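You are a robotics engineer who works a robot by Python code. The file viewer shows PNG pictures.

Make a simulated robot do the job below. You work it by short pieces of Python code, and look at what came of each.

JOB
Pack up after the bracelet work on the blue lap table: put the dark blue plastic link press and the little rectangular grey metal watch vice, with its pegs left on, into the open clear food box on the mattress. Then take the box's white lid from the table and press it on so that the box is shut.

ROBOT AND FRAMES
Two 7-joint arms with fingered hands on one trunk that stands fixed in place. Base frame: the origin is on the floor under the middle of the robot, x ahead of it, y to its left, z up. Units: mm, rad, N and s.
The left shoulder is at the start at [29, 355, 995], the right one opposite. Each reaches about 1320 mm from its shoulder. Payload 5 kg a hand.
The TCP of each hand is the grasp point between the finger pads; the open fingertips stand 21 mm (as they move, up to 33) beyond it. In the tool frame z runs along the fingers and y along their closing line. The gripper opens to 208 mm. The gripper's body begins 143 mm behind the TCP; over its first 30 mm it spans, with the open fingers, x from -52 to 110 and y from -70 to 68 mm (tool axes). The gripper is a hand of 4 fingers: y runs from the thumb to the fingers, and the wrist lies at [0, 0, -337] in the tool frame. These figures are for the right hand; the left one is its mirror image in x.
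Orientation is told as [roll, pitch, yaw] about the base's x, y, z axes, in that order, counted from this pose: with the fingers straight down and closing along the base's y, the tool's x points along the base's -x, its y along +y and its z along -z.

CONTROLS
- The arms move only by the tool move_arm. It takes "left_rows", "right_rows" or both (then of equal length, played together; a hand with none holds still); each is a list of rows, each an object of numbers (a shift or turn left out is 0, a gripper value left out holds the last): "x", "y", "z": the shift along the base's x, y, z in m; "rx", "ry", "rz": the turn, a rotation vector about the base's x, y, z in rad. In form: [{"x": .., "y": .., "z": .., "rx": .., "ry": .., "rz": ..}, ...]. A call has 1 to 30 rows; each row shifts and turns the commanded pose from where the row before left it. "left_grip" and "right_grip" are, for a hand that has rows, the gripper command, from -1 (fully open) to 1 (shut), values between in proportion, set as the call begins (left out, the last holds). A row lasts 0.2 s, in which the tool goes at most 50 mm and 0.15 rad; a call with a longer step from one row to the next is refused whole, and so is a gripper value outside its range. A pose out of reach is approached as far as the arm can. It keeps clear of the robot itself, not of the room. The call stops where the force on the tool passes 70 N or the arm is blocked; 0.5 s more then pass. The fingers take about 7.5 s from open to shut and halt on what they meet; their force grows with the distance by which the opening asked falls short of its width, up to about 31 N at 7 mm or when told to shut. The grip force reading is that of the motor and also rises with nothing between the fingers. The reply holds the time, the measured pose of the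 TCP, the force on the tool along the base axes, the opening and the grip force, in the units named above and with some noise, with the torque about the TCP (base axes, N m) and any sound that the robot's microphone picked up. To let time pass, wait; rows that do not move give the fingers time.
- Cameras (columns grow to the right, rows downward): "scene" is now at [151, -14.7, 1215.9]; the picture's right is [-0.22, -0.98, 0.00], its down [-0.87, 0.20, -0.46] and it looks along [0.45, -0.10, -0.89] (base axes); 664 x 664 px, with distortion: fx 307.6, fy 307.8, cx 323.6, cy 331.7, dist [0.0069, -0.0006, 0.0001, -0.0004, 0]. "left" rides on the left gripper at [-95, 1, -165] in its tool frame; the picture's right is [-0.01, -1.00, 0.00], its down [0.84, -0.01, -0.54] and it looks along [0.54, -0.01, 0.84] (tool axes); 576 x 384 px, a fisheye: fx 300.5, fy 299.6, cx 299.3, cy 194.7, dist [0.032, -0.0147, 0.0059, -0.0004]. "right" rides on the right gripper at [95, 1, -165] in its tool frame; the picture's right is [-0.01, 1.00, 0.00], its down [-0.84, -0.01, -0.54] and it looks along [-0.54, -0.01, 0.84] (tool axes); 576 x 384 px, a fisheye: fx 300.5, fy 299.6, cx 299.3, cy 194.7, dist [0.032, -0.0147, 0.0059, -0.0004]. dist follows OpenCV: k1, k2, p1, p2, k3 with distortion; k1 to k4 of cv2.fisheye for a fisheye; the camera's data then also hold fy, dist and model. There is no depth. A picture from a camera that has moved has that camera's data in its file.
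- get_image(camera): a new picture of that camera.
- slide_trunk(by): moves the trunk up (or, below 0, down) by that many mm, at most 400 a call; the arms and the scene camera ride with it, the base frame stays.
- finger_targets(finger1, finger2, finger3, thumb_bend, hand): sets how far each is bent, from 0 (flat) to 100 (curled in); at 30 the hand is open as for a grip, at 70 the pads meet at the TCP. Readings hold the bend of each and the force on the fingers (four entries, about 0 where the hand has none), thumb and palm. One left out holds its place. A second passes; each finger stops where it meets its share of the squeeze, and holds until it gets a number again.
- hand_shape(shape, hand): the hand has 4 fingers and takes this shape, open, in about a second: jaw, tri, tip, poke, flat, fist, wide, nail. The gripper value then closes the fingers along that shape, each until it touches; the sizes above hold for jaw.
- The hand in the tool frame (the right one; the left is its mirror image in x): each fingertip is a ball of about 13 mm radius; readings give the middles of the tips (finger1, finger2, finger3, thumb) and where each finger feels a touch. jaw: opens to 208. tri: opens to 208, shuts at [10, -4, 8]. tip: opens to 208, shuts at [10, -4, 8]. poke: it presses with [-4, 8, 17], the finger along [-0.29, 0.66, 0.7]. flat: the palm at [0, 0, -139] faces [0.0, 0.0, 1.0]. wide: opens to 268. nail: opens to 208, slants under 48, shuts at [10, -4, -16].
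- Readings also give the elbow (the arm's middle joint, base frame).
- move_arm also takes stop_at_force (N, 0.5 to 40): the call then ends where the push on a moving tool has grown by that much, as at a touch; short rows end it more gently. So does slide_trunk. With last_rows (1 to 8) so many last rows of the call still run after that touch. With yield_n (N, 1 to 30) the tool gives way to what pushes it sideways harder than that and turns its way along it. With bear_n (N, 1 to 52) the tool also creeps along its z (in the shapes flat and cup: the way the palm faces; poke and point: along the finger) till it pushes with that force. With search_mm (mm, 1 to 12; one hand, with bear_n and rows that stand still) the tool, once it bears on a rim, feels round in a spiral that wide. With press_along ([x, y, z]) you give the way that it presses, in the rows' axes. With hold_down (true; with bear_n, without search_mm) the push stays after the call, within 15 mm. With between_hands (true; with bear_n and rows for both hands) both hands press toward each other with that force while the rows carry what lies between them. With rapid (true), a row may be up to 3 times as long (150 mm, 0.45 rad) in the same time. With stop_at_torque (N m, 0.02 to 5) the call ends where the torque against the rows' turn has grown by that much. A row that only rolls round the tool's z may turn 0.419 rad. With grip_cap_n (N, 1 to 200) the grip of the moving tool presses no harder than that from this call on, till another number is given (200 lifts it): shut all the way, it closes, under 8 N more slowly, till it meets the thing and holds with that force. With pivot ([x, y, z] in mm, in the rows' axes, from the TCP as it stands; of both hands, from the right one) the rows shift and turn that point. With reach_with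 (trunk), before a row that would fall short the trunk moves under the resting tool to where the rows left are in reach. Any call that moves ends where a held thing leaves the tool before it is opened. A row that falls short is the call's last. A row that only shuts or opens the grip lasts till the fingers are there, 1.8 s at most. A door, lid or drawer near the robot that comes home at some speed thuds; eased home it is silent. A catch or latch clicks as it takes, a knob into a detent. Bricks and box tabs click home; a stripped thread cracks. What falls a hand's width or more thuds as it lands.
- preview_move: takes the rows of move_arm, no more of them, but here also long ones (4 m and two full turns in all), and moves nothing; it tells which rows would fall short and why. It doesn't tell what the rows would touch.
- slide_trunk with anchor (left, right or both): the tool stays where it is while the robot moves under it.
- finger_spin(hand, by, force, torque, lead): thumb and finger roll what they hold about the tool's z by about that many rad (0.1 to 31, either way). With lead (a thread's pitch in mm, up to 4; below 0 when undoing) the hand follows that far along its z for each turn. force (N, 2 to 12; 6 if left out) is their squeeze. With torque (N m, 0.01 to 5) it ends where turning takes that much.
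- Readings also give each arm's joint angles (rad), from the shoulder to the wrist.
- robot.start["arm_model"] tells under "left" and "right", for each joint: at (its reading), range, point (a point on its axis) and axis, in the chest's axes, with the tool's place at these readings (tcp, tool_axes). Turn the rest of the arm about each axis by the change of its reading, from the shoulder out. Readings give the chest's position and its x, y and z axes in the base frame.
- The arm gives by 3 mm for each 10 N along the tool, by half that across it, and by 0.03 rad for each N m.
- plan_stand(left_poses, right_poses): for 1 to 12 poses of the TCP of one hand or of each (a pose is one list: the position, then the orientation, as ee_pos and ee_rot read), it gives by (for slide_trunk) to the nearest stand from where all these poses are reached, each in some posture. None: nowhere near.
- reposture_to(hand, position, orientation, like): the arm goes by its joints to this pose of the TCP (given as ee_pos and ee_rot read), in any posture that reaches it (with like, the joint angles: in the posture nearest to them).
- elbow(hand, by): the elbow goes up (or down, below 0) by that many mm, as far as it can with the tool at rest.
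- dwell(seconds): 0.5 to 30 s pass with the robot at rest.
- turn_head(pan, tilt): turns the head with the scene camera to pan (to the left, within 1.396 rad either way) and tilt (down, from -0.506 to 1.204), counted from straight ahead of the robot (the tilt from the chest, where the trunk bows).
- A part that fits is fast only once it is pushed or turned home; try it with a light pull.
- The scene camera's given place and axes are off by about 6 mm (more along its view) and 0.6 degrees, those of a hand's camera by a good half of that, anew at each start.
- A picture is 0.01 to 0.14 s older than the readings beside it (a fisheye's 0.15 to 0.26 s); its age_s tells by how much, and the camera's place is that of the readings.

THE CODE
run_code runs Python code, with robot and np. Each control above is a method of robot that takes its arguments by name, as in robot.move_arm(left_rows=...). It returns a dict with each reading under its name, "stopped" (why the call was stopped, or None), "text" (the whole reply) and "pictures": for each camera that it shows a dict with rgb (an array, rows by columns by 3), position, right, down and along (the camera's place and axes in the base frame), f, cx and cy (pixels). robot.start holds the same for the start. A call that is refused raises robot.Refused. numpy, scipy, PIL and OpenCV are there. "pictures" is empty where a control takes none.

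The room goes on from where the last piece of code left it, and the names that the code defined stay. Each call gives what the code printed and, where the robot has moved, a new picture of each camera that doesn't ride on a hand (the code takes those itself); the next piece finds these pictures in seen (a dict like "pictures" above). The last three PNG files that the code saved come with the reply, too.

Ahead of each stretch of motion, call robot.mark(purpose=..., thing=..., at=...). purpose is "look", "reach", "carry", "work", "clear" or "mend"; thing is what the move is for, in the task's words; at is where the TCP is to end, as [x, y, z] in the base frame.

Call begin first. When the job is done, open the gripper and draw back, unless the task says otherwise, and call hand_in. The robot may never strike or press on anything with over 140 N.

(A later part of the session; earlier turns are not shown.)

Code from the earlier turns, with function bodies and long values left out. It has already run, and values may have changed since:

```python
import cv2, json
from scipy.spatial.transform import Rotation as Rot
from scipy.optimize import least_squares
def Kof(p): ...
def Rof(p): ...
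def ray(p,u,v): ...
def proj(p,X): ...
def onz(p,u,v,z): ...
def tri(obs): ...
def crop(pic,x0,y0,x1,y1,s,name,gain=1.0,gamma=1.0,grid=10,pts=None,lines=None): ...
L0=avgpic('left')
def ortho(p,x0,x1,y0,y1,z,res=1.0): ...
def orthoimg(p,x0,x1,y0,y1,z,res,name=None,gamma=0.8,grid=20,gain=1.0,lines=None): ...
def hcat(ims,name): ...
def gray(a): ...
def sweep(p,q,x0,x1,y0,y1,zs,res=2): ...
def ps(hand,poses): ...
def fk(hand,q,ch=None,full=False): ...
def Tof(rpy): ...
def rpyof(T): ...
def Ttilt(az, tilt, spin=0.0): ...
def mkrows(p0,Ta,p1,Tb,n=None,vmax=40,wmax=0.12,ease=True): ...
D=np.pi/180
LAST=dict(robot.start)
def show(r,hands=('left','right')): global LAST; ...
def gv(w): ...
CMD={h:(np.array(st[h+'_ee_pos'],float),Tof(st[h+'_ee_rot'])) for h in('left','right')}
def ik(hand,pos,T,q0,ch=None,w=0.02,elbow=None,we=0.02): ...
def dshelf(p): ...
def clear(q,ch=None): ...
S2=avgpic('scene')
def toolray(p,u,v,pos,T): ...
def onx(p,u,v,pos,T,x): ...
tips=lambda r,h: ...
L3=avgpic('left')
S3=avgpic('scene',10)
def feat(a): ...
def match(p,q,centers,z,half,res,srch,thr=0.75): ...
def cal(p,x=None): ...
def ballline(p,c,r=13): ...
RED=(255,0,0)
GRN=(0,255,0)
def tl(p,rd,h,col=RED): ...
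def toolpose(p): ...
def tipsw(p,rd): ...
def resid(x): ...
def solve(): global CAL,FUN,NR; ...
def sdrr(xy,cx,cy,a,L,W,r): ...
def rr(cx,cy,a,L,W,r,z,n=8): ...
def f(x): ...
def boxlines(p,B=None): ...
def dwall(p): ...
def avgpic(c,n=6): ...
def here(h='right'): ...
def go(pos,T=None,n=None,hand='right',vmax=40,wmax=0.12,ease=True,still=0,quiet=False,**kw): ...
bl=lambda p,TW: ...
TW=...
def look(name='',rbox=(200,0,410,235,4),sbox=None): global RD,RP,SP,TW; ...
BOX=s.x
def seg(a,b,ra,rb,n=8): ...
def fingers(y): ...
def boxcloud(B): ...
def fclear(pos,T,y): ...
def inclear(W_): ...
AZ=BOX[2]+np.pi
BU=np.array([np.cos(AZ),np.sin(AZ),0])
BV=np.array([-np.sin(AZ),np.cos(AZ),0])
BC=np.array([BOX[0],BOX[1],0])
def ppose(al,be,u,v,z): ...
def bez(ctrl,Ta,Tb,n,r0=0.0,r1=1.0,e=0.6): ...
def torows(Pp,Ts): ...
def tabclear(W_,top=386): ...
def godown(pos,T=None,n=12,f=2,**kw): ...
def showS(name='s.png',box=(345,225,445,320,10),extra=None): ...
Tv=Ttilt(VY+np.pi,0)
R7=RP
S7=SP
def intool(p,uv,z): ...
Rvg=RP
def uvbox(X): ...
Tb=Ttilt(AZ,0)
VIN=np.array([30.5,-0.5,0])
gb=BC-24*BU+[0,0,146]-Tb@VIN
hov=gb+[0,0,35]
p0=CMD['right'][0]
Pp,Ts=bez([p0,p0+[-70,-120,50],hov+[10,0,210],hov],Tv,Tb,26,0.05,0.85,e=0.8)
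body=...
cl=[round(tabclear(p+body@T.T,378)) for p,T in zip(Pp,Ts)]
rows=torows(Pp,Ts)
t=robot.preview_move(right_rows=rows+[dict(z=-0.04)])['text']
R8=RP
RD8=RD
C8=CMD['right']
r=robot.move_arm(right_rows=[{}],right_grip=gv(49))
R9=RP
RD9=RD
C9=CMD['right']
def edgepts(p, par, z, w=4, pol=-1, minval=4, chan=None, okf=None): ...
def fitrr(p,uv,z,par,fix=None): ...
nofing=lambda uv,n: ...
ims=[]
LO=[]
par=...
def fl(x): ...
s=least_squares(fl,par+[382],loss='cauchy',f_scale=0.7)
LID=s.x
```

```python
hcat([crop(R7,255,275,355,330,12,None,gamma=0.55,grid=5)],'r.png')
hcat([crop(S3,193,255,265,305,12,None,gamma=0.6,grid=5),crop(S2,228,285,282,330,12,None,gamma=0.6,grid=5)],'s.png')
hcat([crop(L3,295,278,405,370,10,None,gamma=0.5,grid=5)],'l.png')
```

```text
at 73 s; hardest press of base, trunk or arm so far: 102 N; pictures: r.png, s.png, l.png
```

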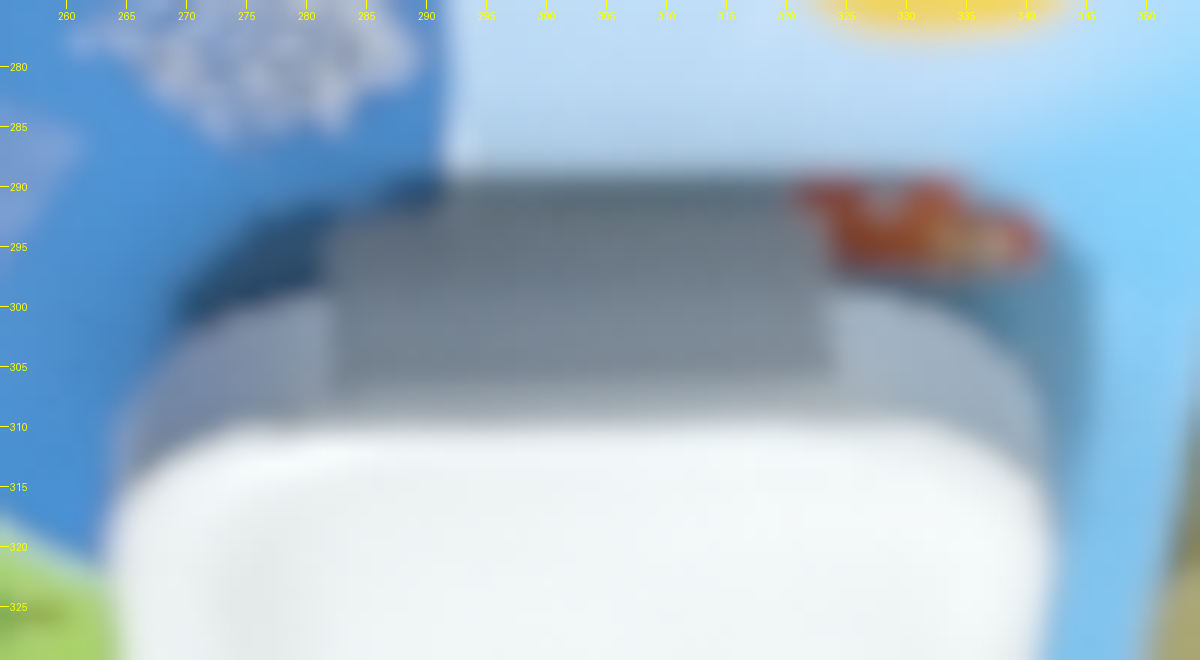

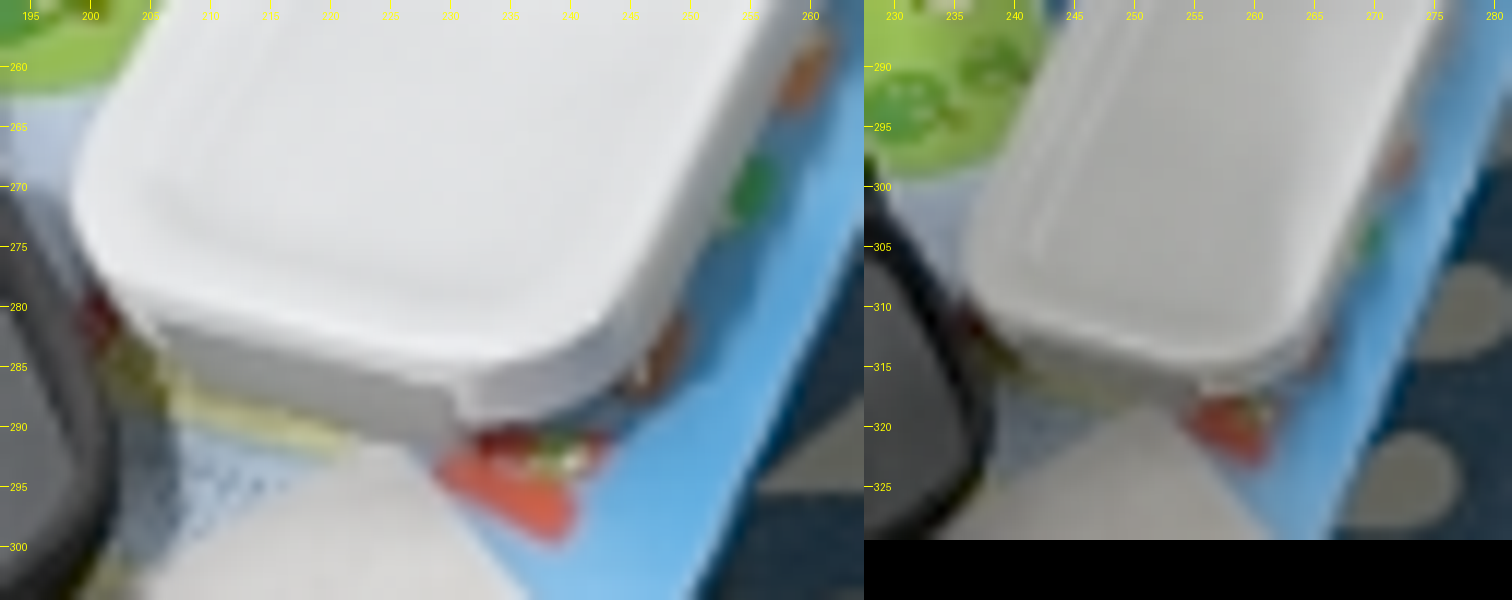

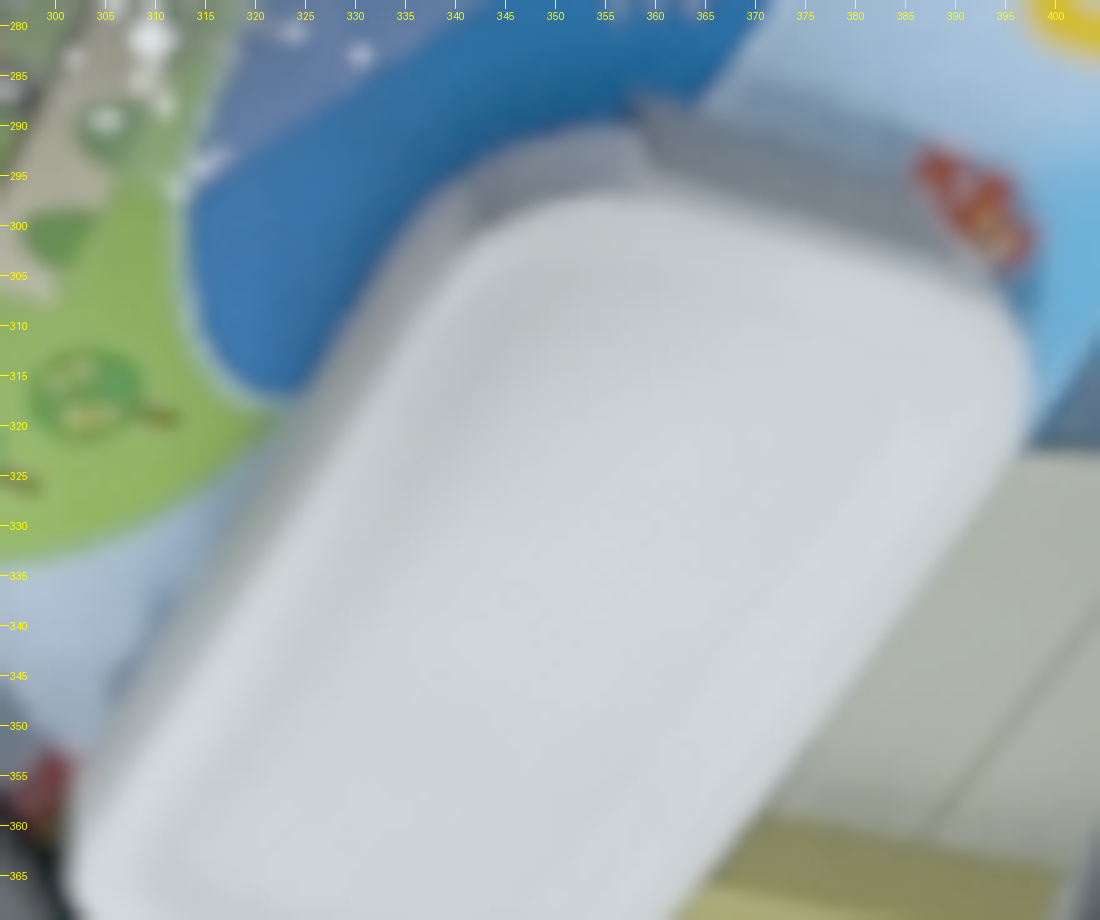

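```python
robot.mark(purpose='clear',thing='grey metal watch vice',at=(CMD['right'][0]+[0,0,70]).round().tolist())
r=go(CMD['right'][0]+[0,0,70],n=4)
Tl=Ttilt(LID[2]+np.pi,0);gl=np.array([LID[0]+1.5,LID[1],386.0]);hov=gl+[0,0,45]
robot.mark(purpose='reach',thing='white lid',at=gl.round().tolist())
r=robot.hand_shape(shape='jaw',hand='right');show(r,['right'])
R10=avgpic('right');RD10=dict(LAST);C10=CMD['right'];crop(R10,150,0,450,260,3.5,'b.png',gamma=0.7,grid=20)
p0=CMD['right'][0]
Pp,Ts=bez([p0,p0+[0,0,300],hov+[10,-150,110],hov],Tb,Tl,22,0.05,0.9,e=0.7)
body=np.vstack([fingers(117)[:,:3],fingers(73)[:,:3],[[115,0,-165]]])
cl=[round(tabclear(p+body@T.T)) for p,T in zip(Pp,Ts)];print(cl)
rows=torows(Pp,Ts);t=robot.preview_move(right_rows=rows+[dict(z=-0.047)])['text'];print(t)
if t.startswith('every') and min(cl)>25:
    r=robot.move_arm(right_rows=rows,right_grip=gv(118));show(r,['right'])
    CMD['right']=(hov,Tl) if r['stopped'] is None else here()
    look(rbox=(0,0,576,384,2),sbox=(130,130,330,330,4.5))
```

```text
t 74.6 stopped None
right {'ee_pos': [795.1, -316.1, 218.7], 'ee_rot': [-0.008, 0.003, 1.899], 'contact_force': [-0.9, 0.0, 0.6], 'moment': [0.02, -0.01, 0.0], 'gripper_width': 47.6, 'gripper_force': 0.0, 'shape': 'nail', 'bend': [65.0, 65.0, 65.0, 52.0], 'finger forces': [0.0, 0.1, 0.0, 0.0, 0.0, 0.1], 'fingertips': [[29.1, 36.8, -15.5], [-29.6, 38.2, -14.1], [-29.1, -37.3, -14.9], [30.4, -36.4, -13.8]], 'joint angles': [1.768, 0.771, -1.525, 1.747, -1.731, 1.503, 0.649], 'elbow': [501.1, -683.8, 593.3]}
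{"right joints allow a turn about the tool's z of": [2.269, -3.665], 'trunk travel left (down, up)': [-53.0, 568.0], 'chest position': [96.8, -0.1, 675.0], 'chest axes': [[0.9235, 0.0, -0.3836], [0.0, 1.0, 0.0], [0.3836, 0.0, 0.9235]], 'head pan, tilt': [-0.223, 1.094], 'hardest press of base, trunk or arm so far': '102 N', 'stops so far': 1}
t 75.5 stopped None
right {'ee_pos': [795.0, -316.1, 218.5], 'ee_rot': [-0.004, 0.005, 1.898], 'contact_force': [0.4, -0.3, 0.0], 'moment': [0.01, 0.03, -0.02], 'gripper_width': 194.9, 'gripper_force': 0.1, 'shape': 'jaw', 'bend': [30.0, 30.0, 30.0, 33.0], 'finger forces': [0.1, 0.0, 0.1, 0.0, 0.0, 0.0], 'fingertips': [[29.6, 115.7, 9.1], [-29.4, 116.1, 9.2], [-29.2, -116.7, 9.0], [30.3, -112.4, 9.1]], 'joint angles': [1.768, 0.77, -1.525, 1.745, -1.731, 1.504, 0.649], 'elbow': [500.3, -680.3, 592.1]}
{'trunk travel left (down, up)': [-53.0, 568.0], 'chest position': [96.8, -0.1, 675.1], 'chest axes': [[0.9236, 0.0, -0.3834], [0.0, 1.0, 0.0], [0.3834, 0.0, 0.9236]], 'head pan, tilt': [-0.223, 1.094], 'hardest press of base, trunk or arm so far': '102 N', 'stops so far': 1}
[142, 142, 140, 137, 133, 127, 120, 109, 99, 90, 79, 75, 78, 84, 86, 84, 78, 69, 60, 50, 40, 32, 26]
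max step 35.1 0.05
every row is in reach
right fingertips at the last pose, as now bent (base frame): [[731.0, -52.0, 376.0], [681.0, -24.0, 377.0], [790.0, 182.0, 377.0], [843.0, 155.0, 376.0]]
t 80.6 stopped None
right {'ee_pos': [760.6, 63.0, 435.5], 'ee_rot': [0.006, 0.001, 2.655], 'contact_force': [-0.6, -0.3, -0.4], 'moment': [0.0, -0.03, 0.02], 'gripper_width': 117.6, 'gripper_force': 0.0, 'shape': 'jaw', 'bend': [48.0, 48.0, 48.0, 47.0], 'finger forces': [0.0, 0.0, 0.1, 0.0, 0.1, 0.0], 'fingertips': [[29.3, 71.3, 7.8], [-29.3, 70.6, 8.6], [-29.1, -71.4, 8.5], [29.5, -72.5, 8.5]], 'joint angles': [2.051, 0.126, -1.48, 1.47, -1.494, 1.686, 0.269], 'elbow': [623.3, -381.9, 716.6]}
{"right joints allow a turn about the tool's z of": [2.793, -3.142], 'trunk travel left (down, up)': [-53.0, 568.0], 'chest position': [97.3, 0.1, 675.8], 'chest axes': [[0.9245, 0.0, -0.3812], [0.0001, 1.0, 0.0], [0.3812, 0.0, 0.9245]], 'head pan, tilt': [-0.223, 1.094], 'hardest press of base, trunk or arm so far': '102 N', 'stops so far': 1}
tool [759.19  63.15 434.98] cmd [762.52  64.97 431.  ]
[[751.6  -13.59 427.49]
 [700.16  14.51 426.8 ]
 [766.93 139.83 426.18]
 [819.2  113.32 426.06]]
at 81 s; hardest press of base, trunk or arm so far: 102 N; pictures: scene, b.png, r.png, s.png
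```

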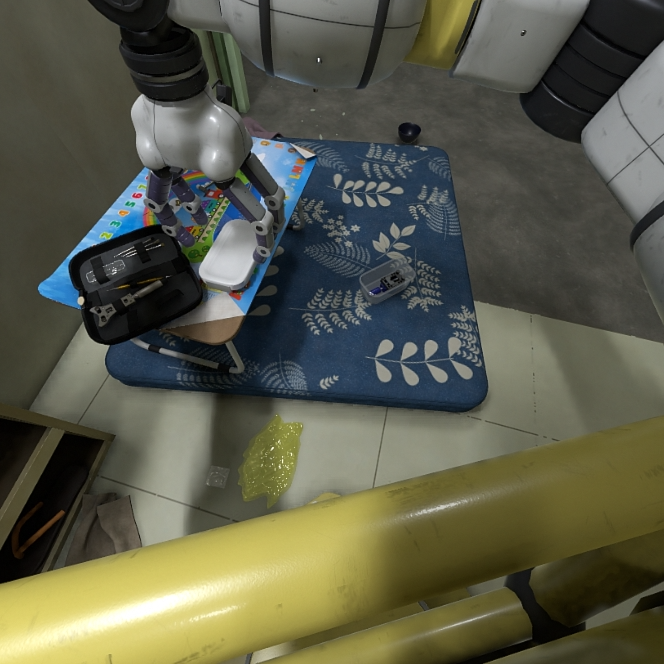

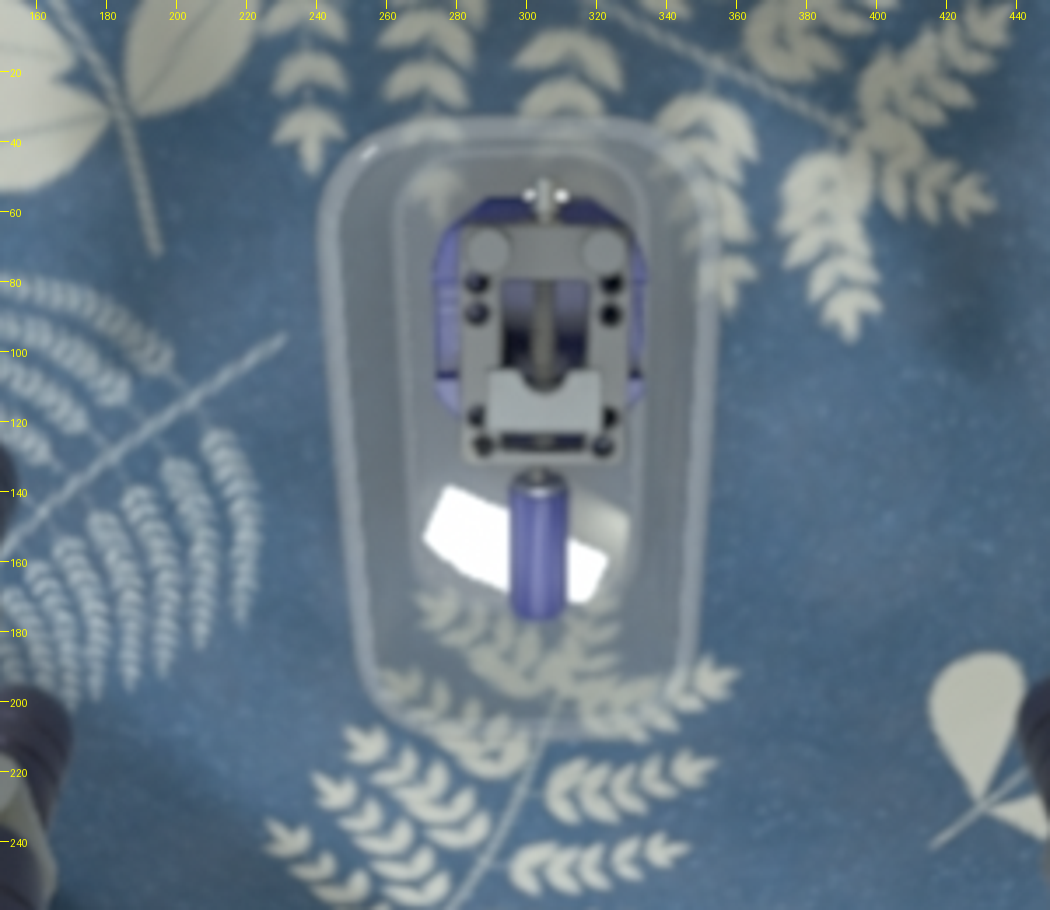

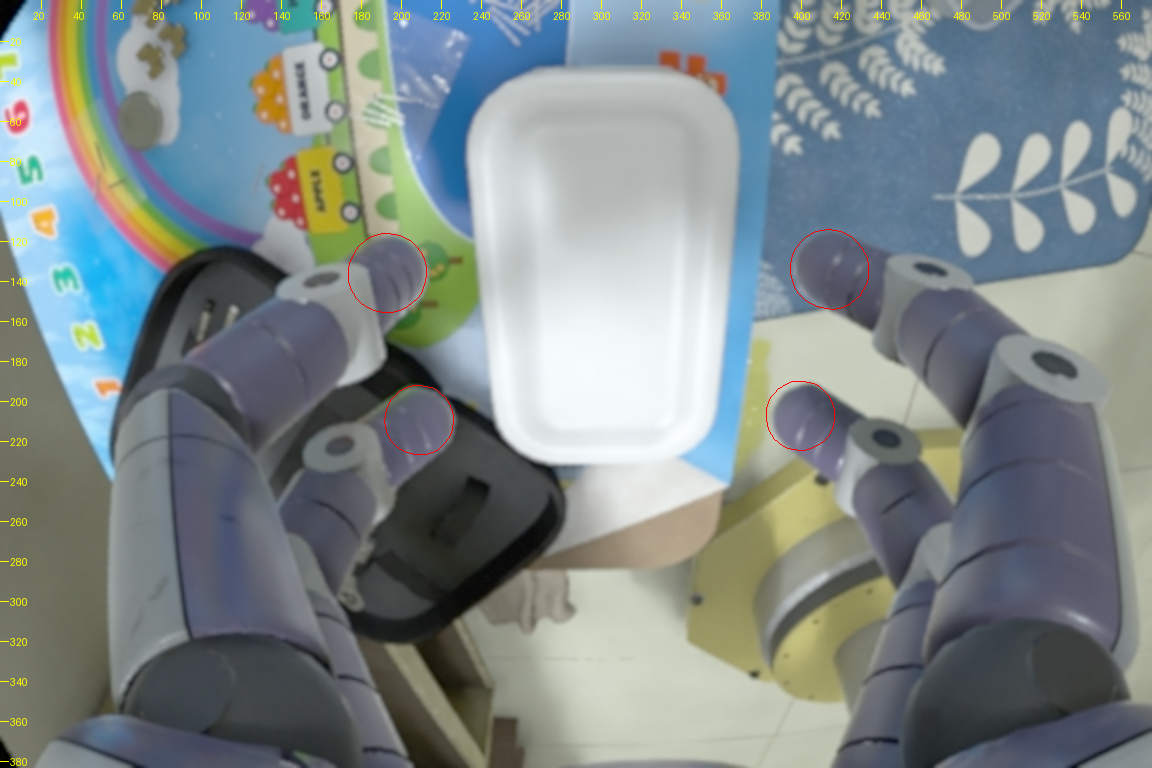

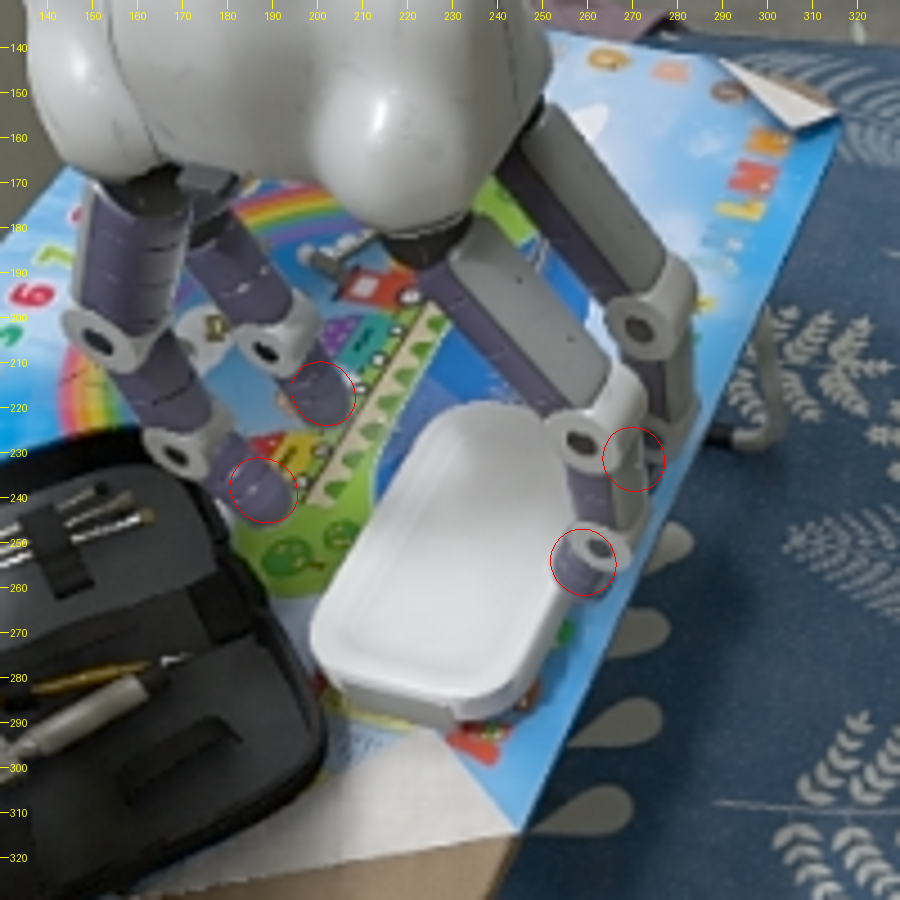

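```python
def fitlid(p,z,par,w0=5,okf=None,fix=False,chan=lambda a:a.min(2)):
    c=cal(p)
    for w in(w0,2.5):
        uv=edgepts(c,par,z,w=w,okf=okf,chan=chan,minval=6);par,e=fitrr(c,uv,z,par,fix)
    pos_,T_=toolpose(p);it=T_.T@(np.r_[par[:2],z]-pos_)
    dy=((par[2]-rpyof(T_)[2])/D+90)%180-90
    print('fit',par,'e',round(e,2),len(uv),'in tool',it,'dyaw',round(dy,2))
    return par,uv,it,dy
par,uv,it,dy=fitlid(RP,384.5,LID[:6])
fitlid(R10,149,[799.7,-322,BOX[2],162.5,91,26],chan=lambda a:a[...,0]);print(RD10['right_ee_pos'])
cur=(np.array(RD['right_ee_pos'])*2+toolpose(RP)[0])/3;Tc=Tof(RD['right_ee_rot'])
lc=cur+Tc@it;Tl=Ttilt(RD['right_ee_rot'][2]+dy*D,0);print(lc)
assert np.linalg.norm(lc[:2]-LID[:2])<5 and abs(dy)<2
CMD['right']=(cur,Tc);gl=np.r_[lc[:2],386.0]
robot.mark(purpose='reach',thing='white lid',at=gl.round().tolist())
r=godown(gl,Tl,n=10,f=3)
if r['stopped'] is None or r['right_ee_pos'][2]<388:
    r=robot.move_arm(right_rows=[{}]*7,right_grip=gv(84),grip_cap_n=20);show(r,['right'])
look(rbox=(130,0,480,300,3),sbox=(160,170,310,320,6))
```

```text
fit [760.98  63.91  -0.49 173.47  99.23  29.94] e 0.11 101 in tool [ 1.33 -1.77 50.47] dyaw -0.18
fit [ 799.31 -321.71   -1.24  164.06   90.64   26.65] e 0.14 90 in tool [ 6.54 -4.07 69.81] dyaw 0.02
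[795.0, -316.1, 218.5]
[762.04  63.7  384.85]
t 83.3 stopped None
right {'ee_pos': [762.6, 65.1, 382.9], 'ee_rot': [-0.004, -0.002, 2.652], 'contact_force': [-0.4, 0.3, 1.4], 'moment': [0.03, 0.04, -0.06], 'gripper_width': 117.6, 'gripper_force': 0.0, 'shape': 'jaw', 'bend': [48.0, 48.0, 48.0, 47.0], 'finger forces': [0.0, 0.0, 0.4, 0.0, 0.0, 0.1], 'fingertips': [[29.3, 71.3, 7.8], [-29.3, 70.6, 8.6], [-29.1, -71.4, 8.5], [29.5, -72.5, 8.5]], 'touch': [None, None, [-26.6, -73.0, 23.1], None], 'joint angles': [2.005, 0.134, -1.524, 1.485, -1.532, 1.621, 0.272], 'elbow': [620.8, -385.4, 692.8]}
{"right joints allow a turn about the tool's z of": [2.618, -3.142], 'trunk travel left (down, up)': [-53.0, 568.0], 'chest position': [97.3, 0.1, 676.0], 'chest axes': [[0.9246, 0.0, -0.3809], [0.0, 1.0, 0.0], [0.3809, 0.0, 0.9246]], 'head pan, tilt': [-0.223, 1.094], 'hardest press of base, trunk or arm so far': '102 N', 'stops so far': 1}
t 85.5 stopped None
right {'ee_pos': [760.7, 63.0, 382.8], 'ee_rot': [0.003, -0.003, 2.647], 'contact_force': [-5.2, -7.4, 0.8], 'mean force': [-4.25, -5.69, 0.52], 'moment': [-0.1, 0.05, 0.01], 'gripper_width': 90.9, 'gripper_force': 19.9, 'shape': 'jaw', 'bend': [51.0, 51.0, 54.0, 53.0], 'finger forces': [16.6, 17.1, 14.1, 0.0, 10.9, 0.0], 'fingertips': [[29.0, 61.8, 8.3], [-29.2, 62.7, 8.1], [-28.4, -54.6, 7.3], [29.4, -55.8, 7.8]], 'touch': [[28.2, 54.6, 12.4], [-29.9, 55.1, 13.8], [-29.1, -47.0, 8.2], [30.2, -45.6, 8.1]], 'joint angles': [2.005, 0.136, -1.525, 1.485, -1.529, 1.627, 0.278], 'elbow': [625.8, -388.0, 693.5]}
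{"right joints allow a turn about the tool's z of": [2.618, -3.142], 'trunk travel left (down, up)': [-53.0, 568.0], 'chest position': [97.2, -0.0, 676.0], 'chest axes': [[0.9247, 0.0, -0.3808], [0.0001, 1.0, 0.0001], [0.3808, -0.0001, 0.9247]], 'head pan, tilt': [-0.223, 1.094], 'hardest press of base, trunk or arm so far': '102 N', 'stops so far': 1}
tool [761.39  62.99 382.63] cmd [762.04  63.7  386.  ]
[[757.34  -5.15 374.24]
 [705.77  21.85 374.64]
 [762.48 124.53 375.42]
 [813.84  97.99 374.72]]
at 86 s; hardest press of base, trunk or arm so far: 102 N; pictures: scene, r.png, s.png
```

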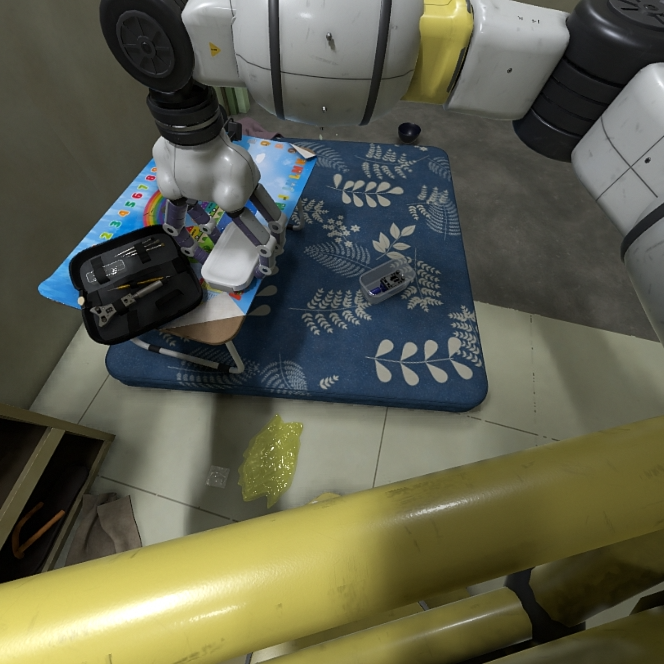

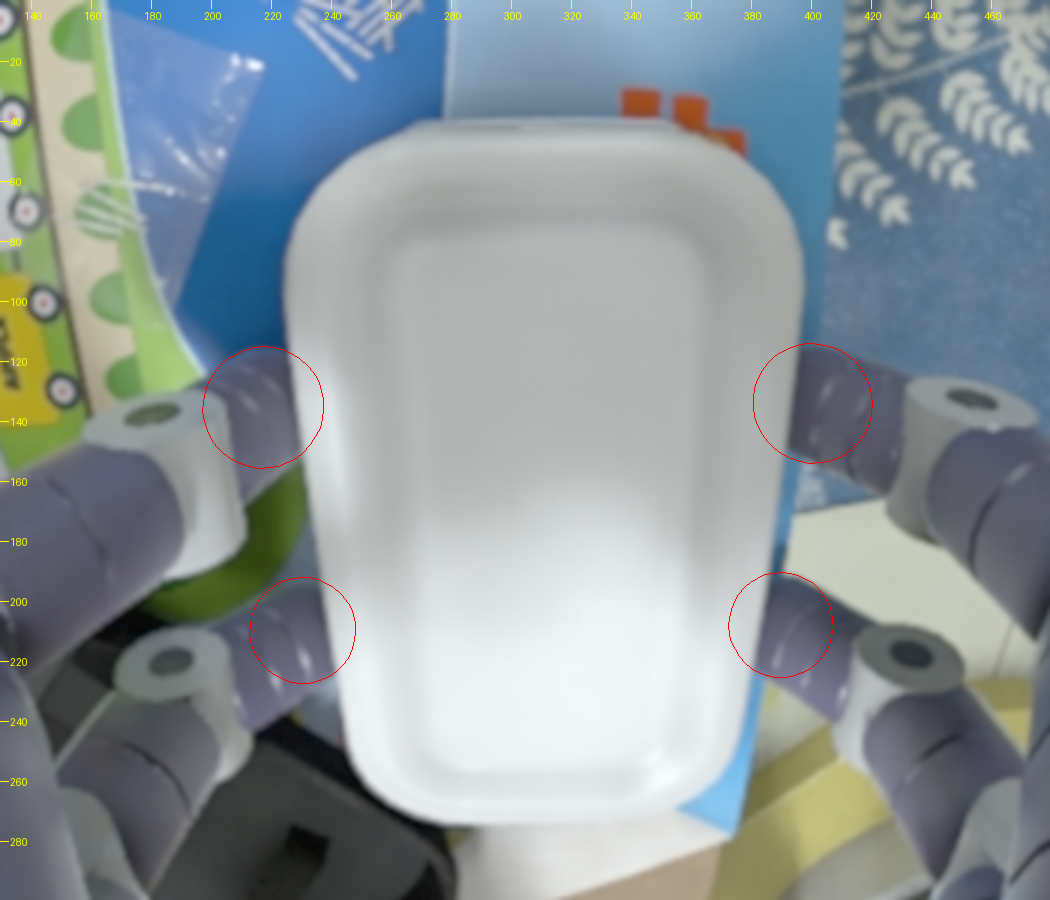

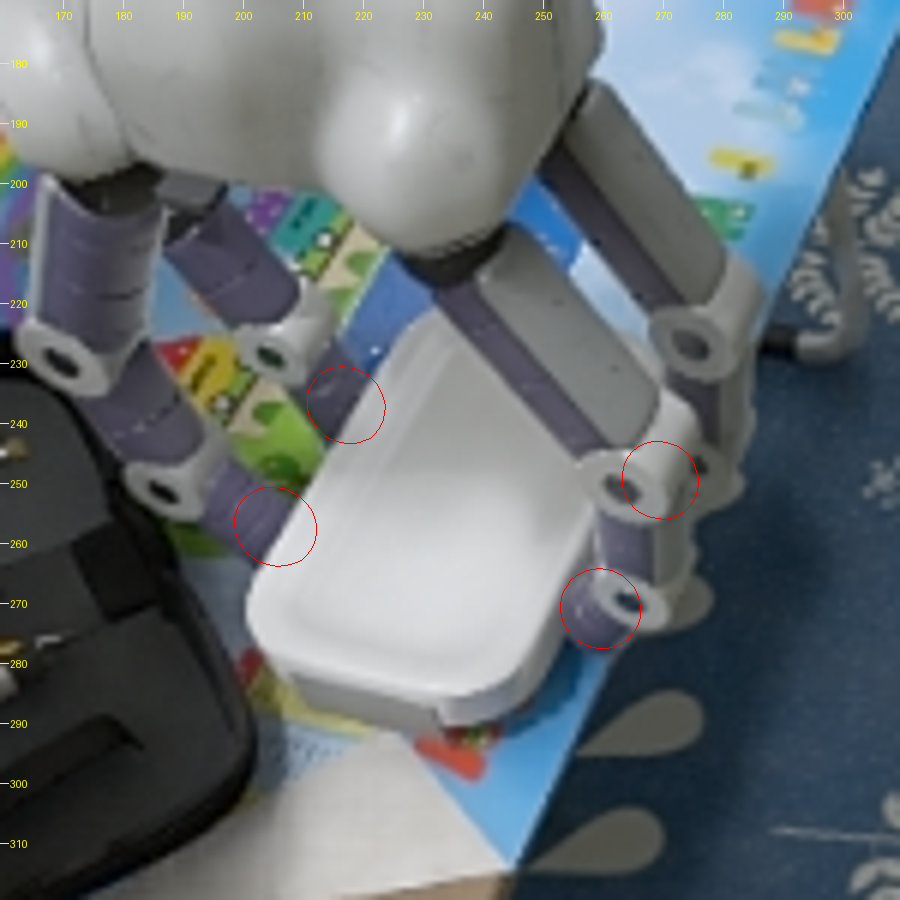

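```python
Rlg=RP;RDlg=RD
fitlid(RP,384.5,par)
CMD['right']=(np.array([762.6,65.1,382.9]),Tof([-0.003,-0.002,2.652]))
robot.mark(purpose='carry',thing='white lid',at=[800,-322,152])
r=robot.move_arm(right_rows=[dict(z=k/1000) for k in(4,7,10,10,9,5)]);show(r,['right'])
CMD['right']=(CMD['right'][0]+[0,0,45],CMD['right'][1])
look(rbox=(130,0,480,300,3),sbox=(140,140,310,320,6))
par2,uv,it,dy=fitlid(RP,384.5+45,par)
```

```text
fit [758.88  59.82  -0.49 174.39  99.4   31.45] e 0.19 96 in tool [-0.7   3.98 -1.86] dyaw 0.23
t 87.2 stopped None
right {'ee_pos': [763.1, 65.0, 426.6], 'ee_rot': [-0.006, -0.003, 2.645], 'contact_force': [-1.1, 0.5, 0.6], 'moment': [0.02, 0.03, -0.01], 'gripper_width': 91.3, 'gripper_force': 20.1, 'shape': 'jaw', 'bend': [52.0, 52.0, 53.0, 52.0], 'finger forces': [14.7, 15.4, 16.4, 0.1, 13.7, 0.1], 'fingertips': [[29.1, 59.6, 7.9], [-29.3, 59.9, 8.1], [-28.7, -56.9, 9.0], [29.0, -56.1, 7.9]], 'touch': [[29.1, 49.9, 7.6], [-30.5, 49.7, 7.6], [-28.7, -46.4, 8.3], [28.8, -47.9, 7.6]], 'joint angles': [2.047, 0.129, -1.491, 1.47, -1.494, 1.665, 0.272], 'elbow': [623.9, -385.4, 714.9]}
{"right joints allow a turn about the tool's z of": [2.793, -3.142], 'trunk travel left (down, up)': [-53.0, 568.0], 'chest position': [97.3, 0.1, 675.9], 'chest axes': [[0.9246, 0.0, -0.381], [0.0, 1.0, 0.0], [0.381, 0.0, 0.9246]], 'head pan, tilt': [-0.223, 1.094], 'hardest press of base, trunk or arm so far': '102 N', 'stops so far': 1}
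tool [762.93  65.11 427.39] cmd [762.6  65.1 427.9]
[[760.18  -1.11 419.06]
 [708.66  26.39 419.16]
 [764.71 128.87 418.8 ]
 [815.1  100.73 419.6 ]]
fit [761.27  63.92  -0.49 173.38  99.13  30.47] e 0.16 102 in tool [-0.9   1.83 -2.12] dyaw 0.25
at 87 s; hardest press of base, trunk or arm so far: 102 N; pictures: scene, r.png, s.png
```

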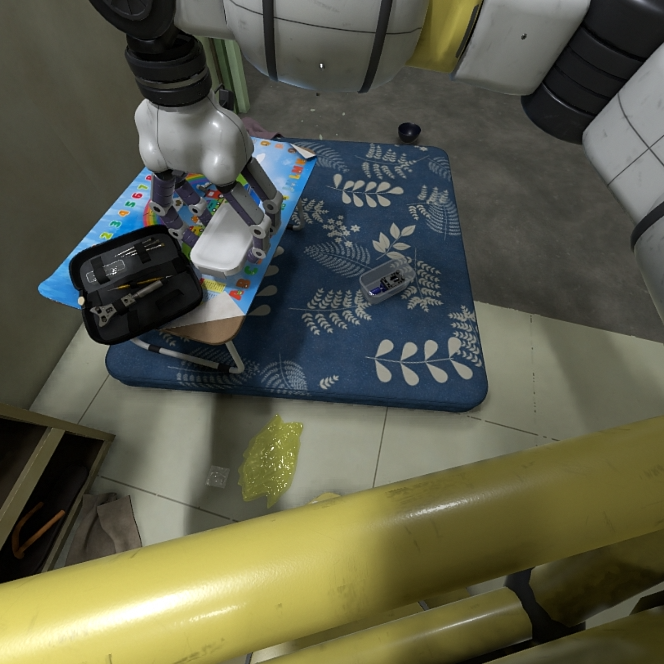

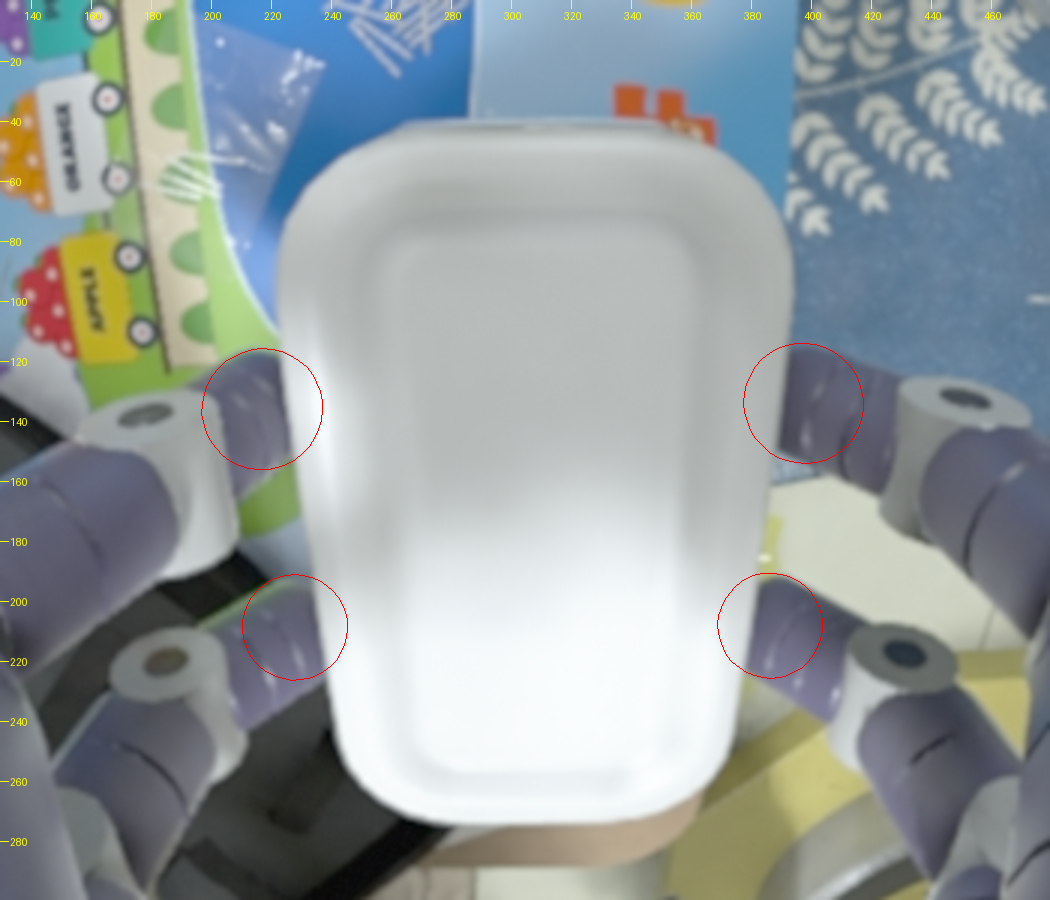

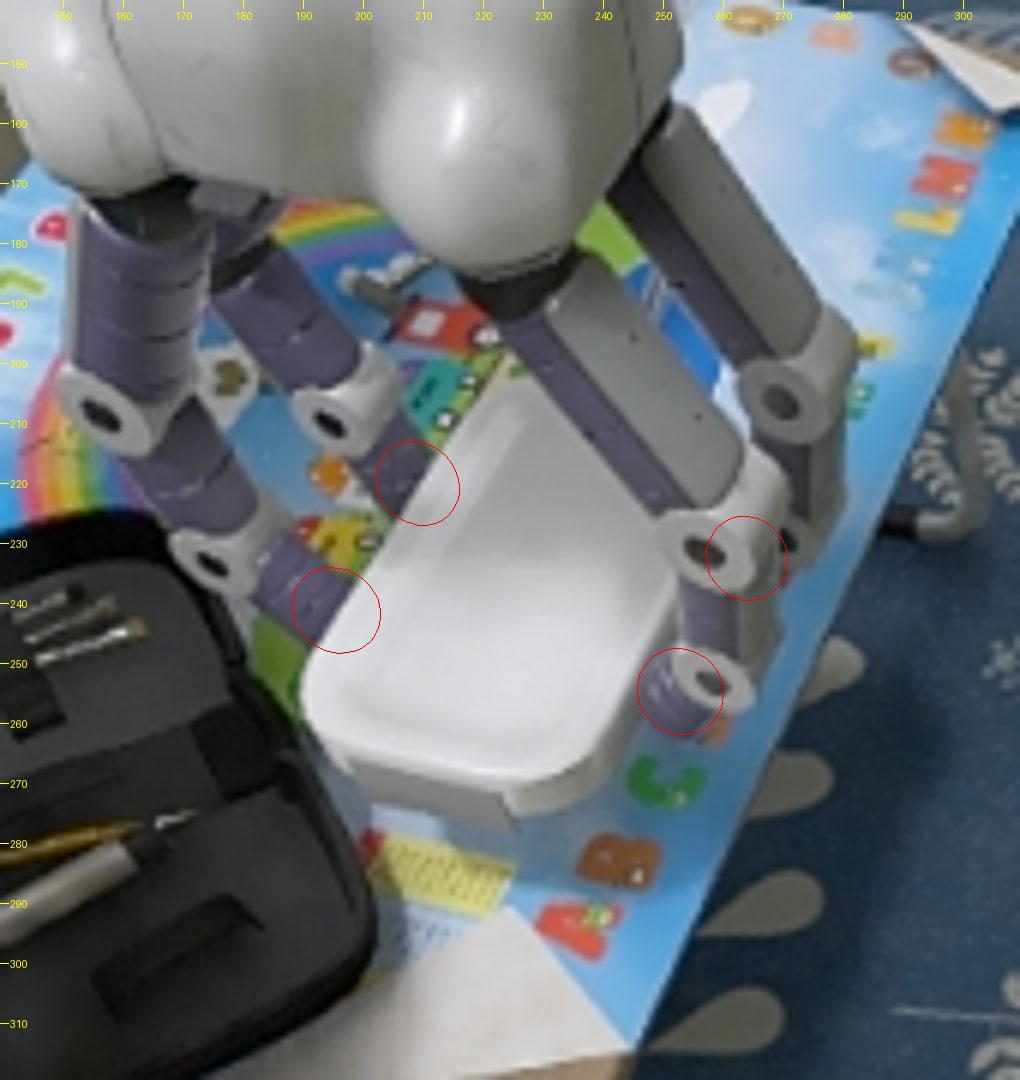

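```python
Tb=Ttilt(108.55*D,0);gb=np.array([803.1,-322.5,150]);hov=gb+[0,0,36]
p0,Ta=CMD['right']
Pp,Ts=bez([p0,p0+[10,-290,40],hov+[0,0,210],hov],Ta,Tb,26,0.05,0.8,e=0.85)
body=np.array([[x,y,z] for x in(-88,88) for y,z in((30,23),(-30,23),(50,13),(-50,13))]+[[x,y,z] for x in(-42,42) for y,z in((72,23),(-72,23),(108,-70),(-108,-70))])
cl=[round(tabclear(p+body@T.T,365)) for p,T in zip(Pp,Ts)];print(cl)
rows=torows(Pp,Ts);t=robot.preview_move(right_rows=rows+[dict(z=-0.05)])['text'];print(t)
if t.startswith('every') and min(cl)>25:
    robot.mark(purpose='carry',thing='white lid',at=gb.round().tolist())
    r=robot.move_arm(right_rows=rows+[{}]*2);show(r,['right'])
    CMD['right']=(hov,Tb) if r['stopped'] is None else here()
    look(rbox=(0,0,576,384,2));showS()
```

```text
[40, 40, 42, 43, 45, 47, 48, 50, 51, 50, 49, 56, 69, 85, 102, 116, 129, 130, 134, 139, 144, 147, 148, 149, 149, 149, 149]
max step 30.2 0.048
every row is in reach
right fingertips at the last pose, as now bent (base frame): [[755.0, -368.0, 128.0], [737.0, -313.0, 128.0], [848.0, -276.0, 128.0], [866.0, -331.0, 128.0]]
t 92.8 stopped None
right {'ee_pos': [804.1, -321.8, 186.2], 'ee_rot': [-0.001, 0.005, 1.891], 'contact_force': [-0.4, 0.1, -0.1], 'mean force': [0.47, -0.02, -0.49], 'moment': [0.04, 0.02, 0.01], 'gripper_width': 91.6, 'gripper_force': 19.7, 'shape': 'jaw', 'bend': [52.0, 52.0, 53.0, 52.0], 'finger forces': [14.7, 15.5, 16.6, 0.0, 13.6, 0.1], 'fingertips': [[29.1, 59.6, 7.9], [-29.3, 59.9, 8.1], [-28.7, -56.9, 9.0], [29.7, -56.5, 6.9]], 'touch': [[28.8, 50.4, 8.1], [-30.2, 50.0, 8.2], [-29.0, -47.2, 7.8], [30.7, -48.6, 6.2]], 'joint angles': [1.798, 0.757, -1.627, 1.698, -1.717, 1.422, 0.637], 'elbow': [507.1, -676.3, 598.9]}
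{"right joints allow a turn about the tool's z of": [2.269, -3.665], 'trunk travel left (down, up)': [-53.0, 568.0], 'chest position': [96.4, 0.2, 674.6], 'chest axes': [[0.9238, 0.0, -0.3828], [0.0, 1.0, 0.0], [0.3828, 0.0, 0.9238]], 'head pan, tilt': [-0.223, 1.094], 'hardest press of base, trunk or arm so far': '102 N', 'stops so far': 1}
tool [ 802.91 -321.43  186.42] cmd [ 803.1 -322.5  186. ]
[[ 755.45 -367.77  178.61]
 [ 736.86 -312.41  178.24]
 [ 847.96 -276.37  177.34]
 [ 865.88 -331.94  179.61]]
at 93 s; hardest press of base, trunk or arm so far: 102 N; pictures: scene, r.png, s.png
```

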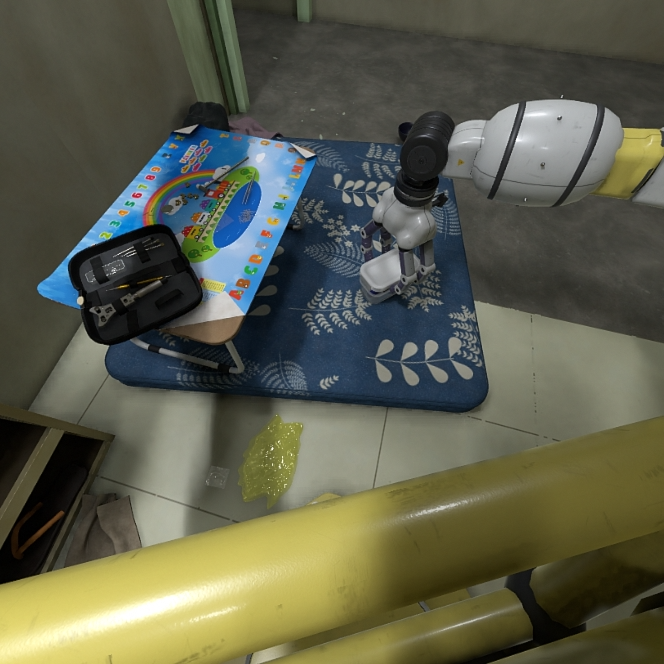

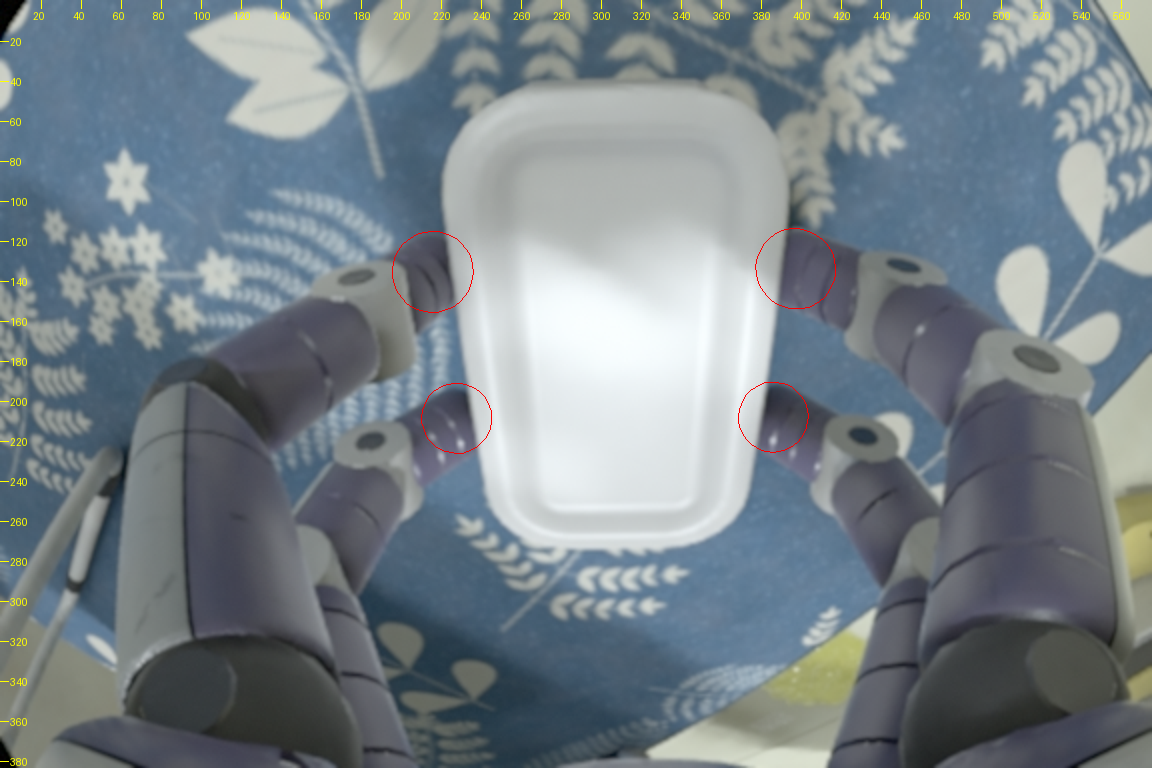

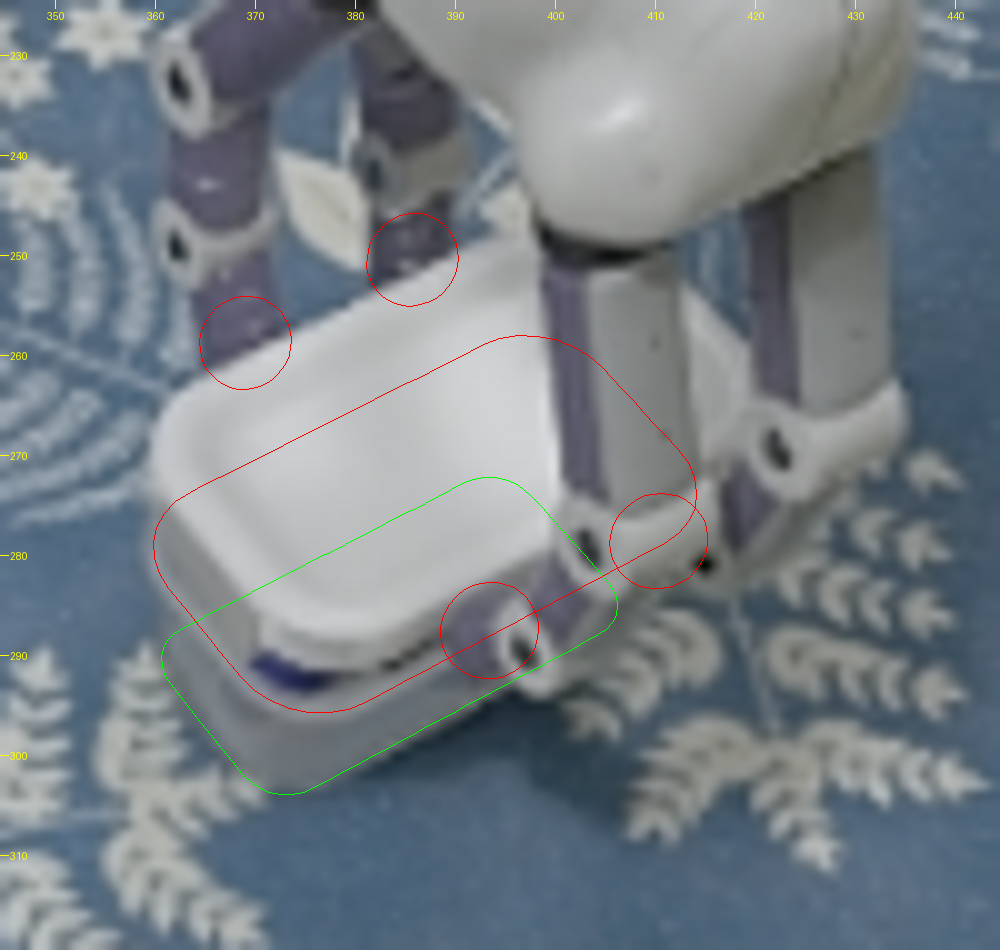

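```python
def movecam(c,e):
    q=dict(c);q['position']=c['position']+e[:3];q['right'],q['down'],q['along']=(Rot.from_rotvec(e[3:]/1000).as_matrix()@Rof(c)).T;return q
def relpose(ref,p):
    a,b=cal(ref),cal(p)
    cs=[(x,y) for x in range(560,1080,30) for y in range(-440,-60,30) if sdrr([x,y],800,-322,BOX[2],162,91,26)[0]>30]
    M=match(a,b,cs,89,18,0.75,9,thr=0.85)
    X=np.array([[*o[4],89] for o in M]);U=np.array([o[3] for o in M])
    s=least_squares(lambda e:np.r_[((proj(movecam(b,e),X)-U)/0.3).ravel(),e/np.array([2,2,2,4,4,4])],np.zeros(6),loss='cauchy')
    return s.x,len(M),np.median(np.abs(s.fun))*0.3
def boxintool(p):
    out=[]
    for ref,bc in((R8,[799.34,-323.42,-71.166]),(R9,[800.07,-320.84,-71.254]),(R10,[799.31,-321.71,rpyof(toolpose(R10)[1])[2]/D-180+0.02])):
        e,n,m=relpose(ref,p);pos_,T_=toolpose(p);c=cal(p);Rr=Rot.from_rotvec(e[3:]/1000).as_matrix()
        pos2=c['position']+e[:3]+Rr@(pos_-c['position']);T2=Rr@T_
        b=T2.T@(np.array([bc[0],bc[1],149])-pos2);dy=(bc[2]-rpyof(T2)[2]/D+90)%180-90
        print(n,round(m,2),'e',e,'box in tool',b,'dyaw',round(dy,2),'rp',rpyof(T2)[:2]*1000);out.append(np.r_[b,dy])
    return np.mean(out,0)
bt=boxintool(RP);print('box',bt)
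pos_,T_=toolpose(RP)
for zz in(2,3.5):
    fitlid(RP,pos_[2]+zz,[801,-322,BOX[2],171,99,30],okf=lambda uv,n:uv[1]>47 and not(112<uv[1]<160 or 188<uv[1]<230),chan=lambda a:a[...,0])
c=cal(SP)
crop(SP,345,235,435,315,11,'s.png',gamma=1.0,lines=[(proj(c,rr(800.5,-322,BOX[2],170,98,29,188.5)),GRN),(proj(c,rr(800.5,-322,BOX[2],170,98,29,173.5)),(255,255,0)),(proj(c,rr(800.5,-322,BOX[2],162.5,91,26,149)),RED)])
```

```text
38 0.03 e [-0.54 -1.98 -2.07 -1.52  1.92 -0.1 ] box in tool [-1.21  2.42 35.28] dyaw 0.57 rp [2.34 3.74]
37 0.03 e [ 0.34  0.02 -0.64 -0.53  1.43 -0.03] box in tool [-1.66  2.54 36.78] dyaw 0.48 rp [1.56 2.96]
34 0.02 e [ 0.02 -1.62 -1.11  0.44  3.03 -0.19] box in tool [-2.23  2.48 36.46] dyaw 0.51 rp [2.78 1.54]
box [-1.7   2.48 36.18  0.52]
fit [ 800.85 -321.49   -1.25  172.78   99.42   30.88] e 0.14 63 in tool [-0.59  1.98 -2.  ] dyaw 0.32
fit [ 801.15 -322.31   -1.25  171.14   98.58   30.51] e 0.13 63 in tool [ 0.29  1.95 -3.5 ] dyaw 0.34
at 93 s; hardest press of base, trunk or arm so far: 102 N; pictures: s.png
```

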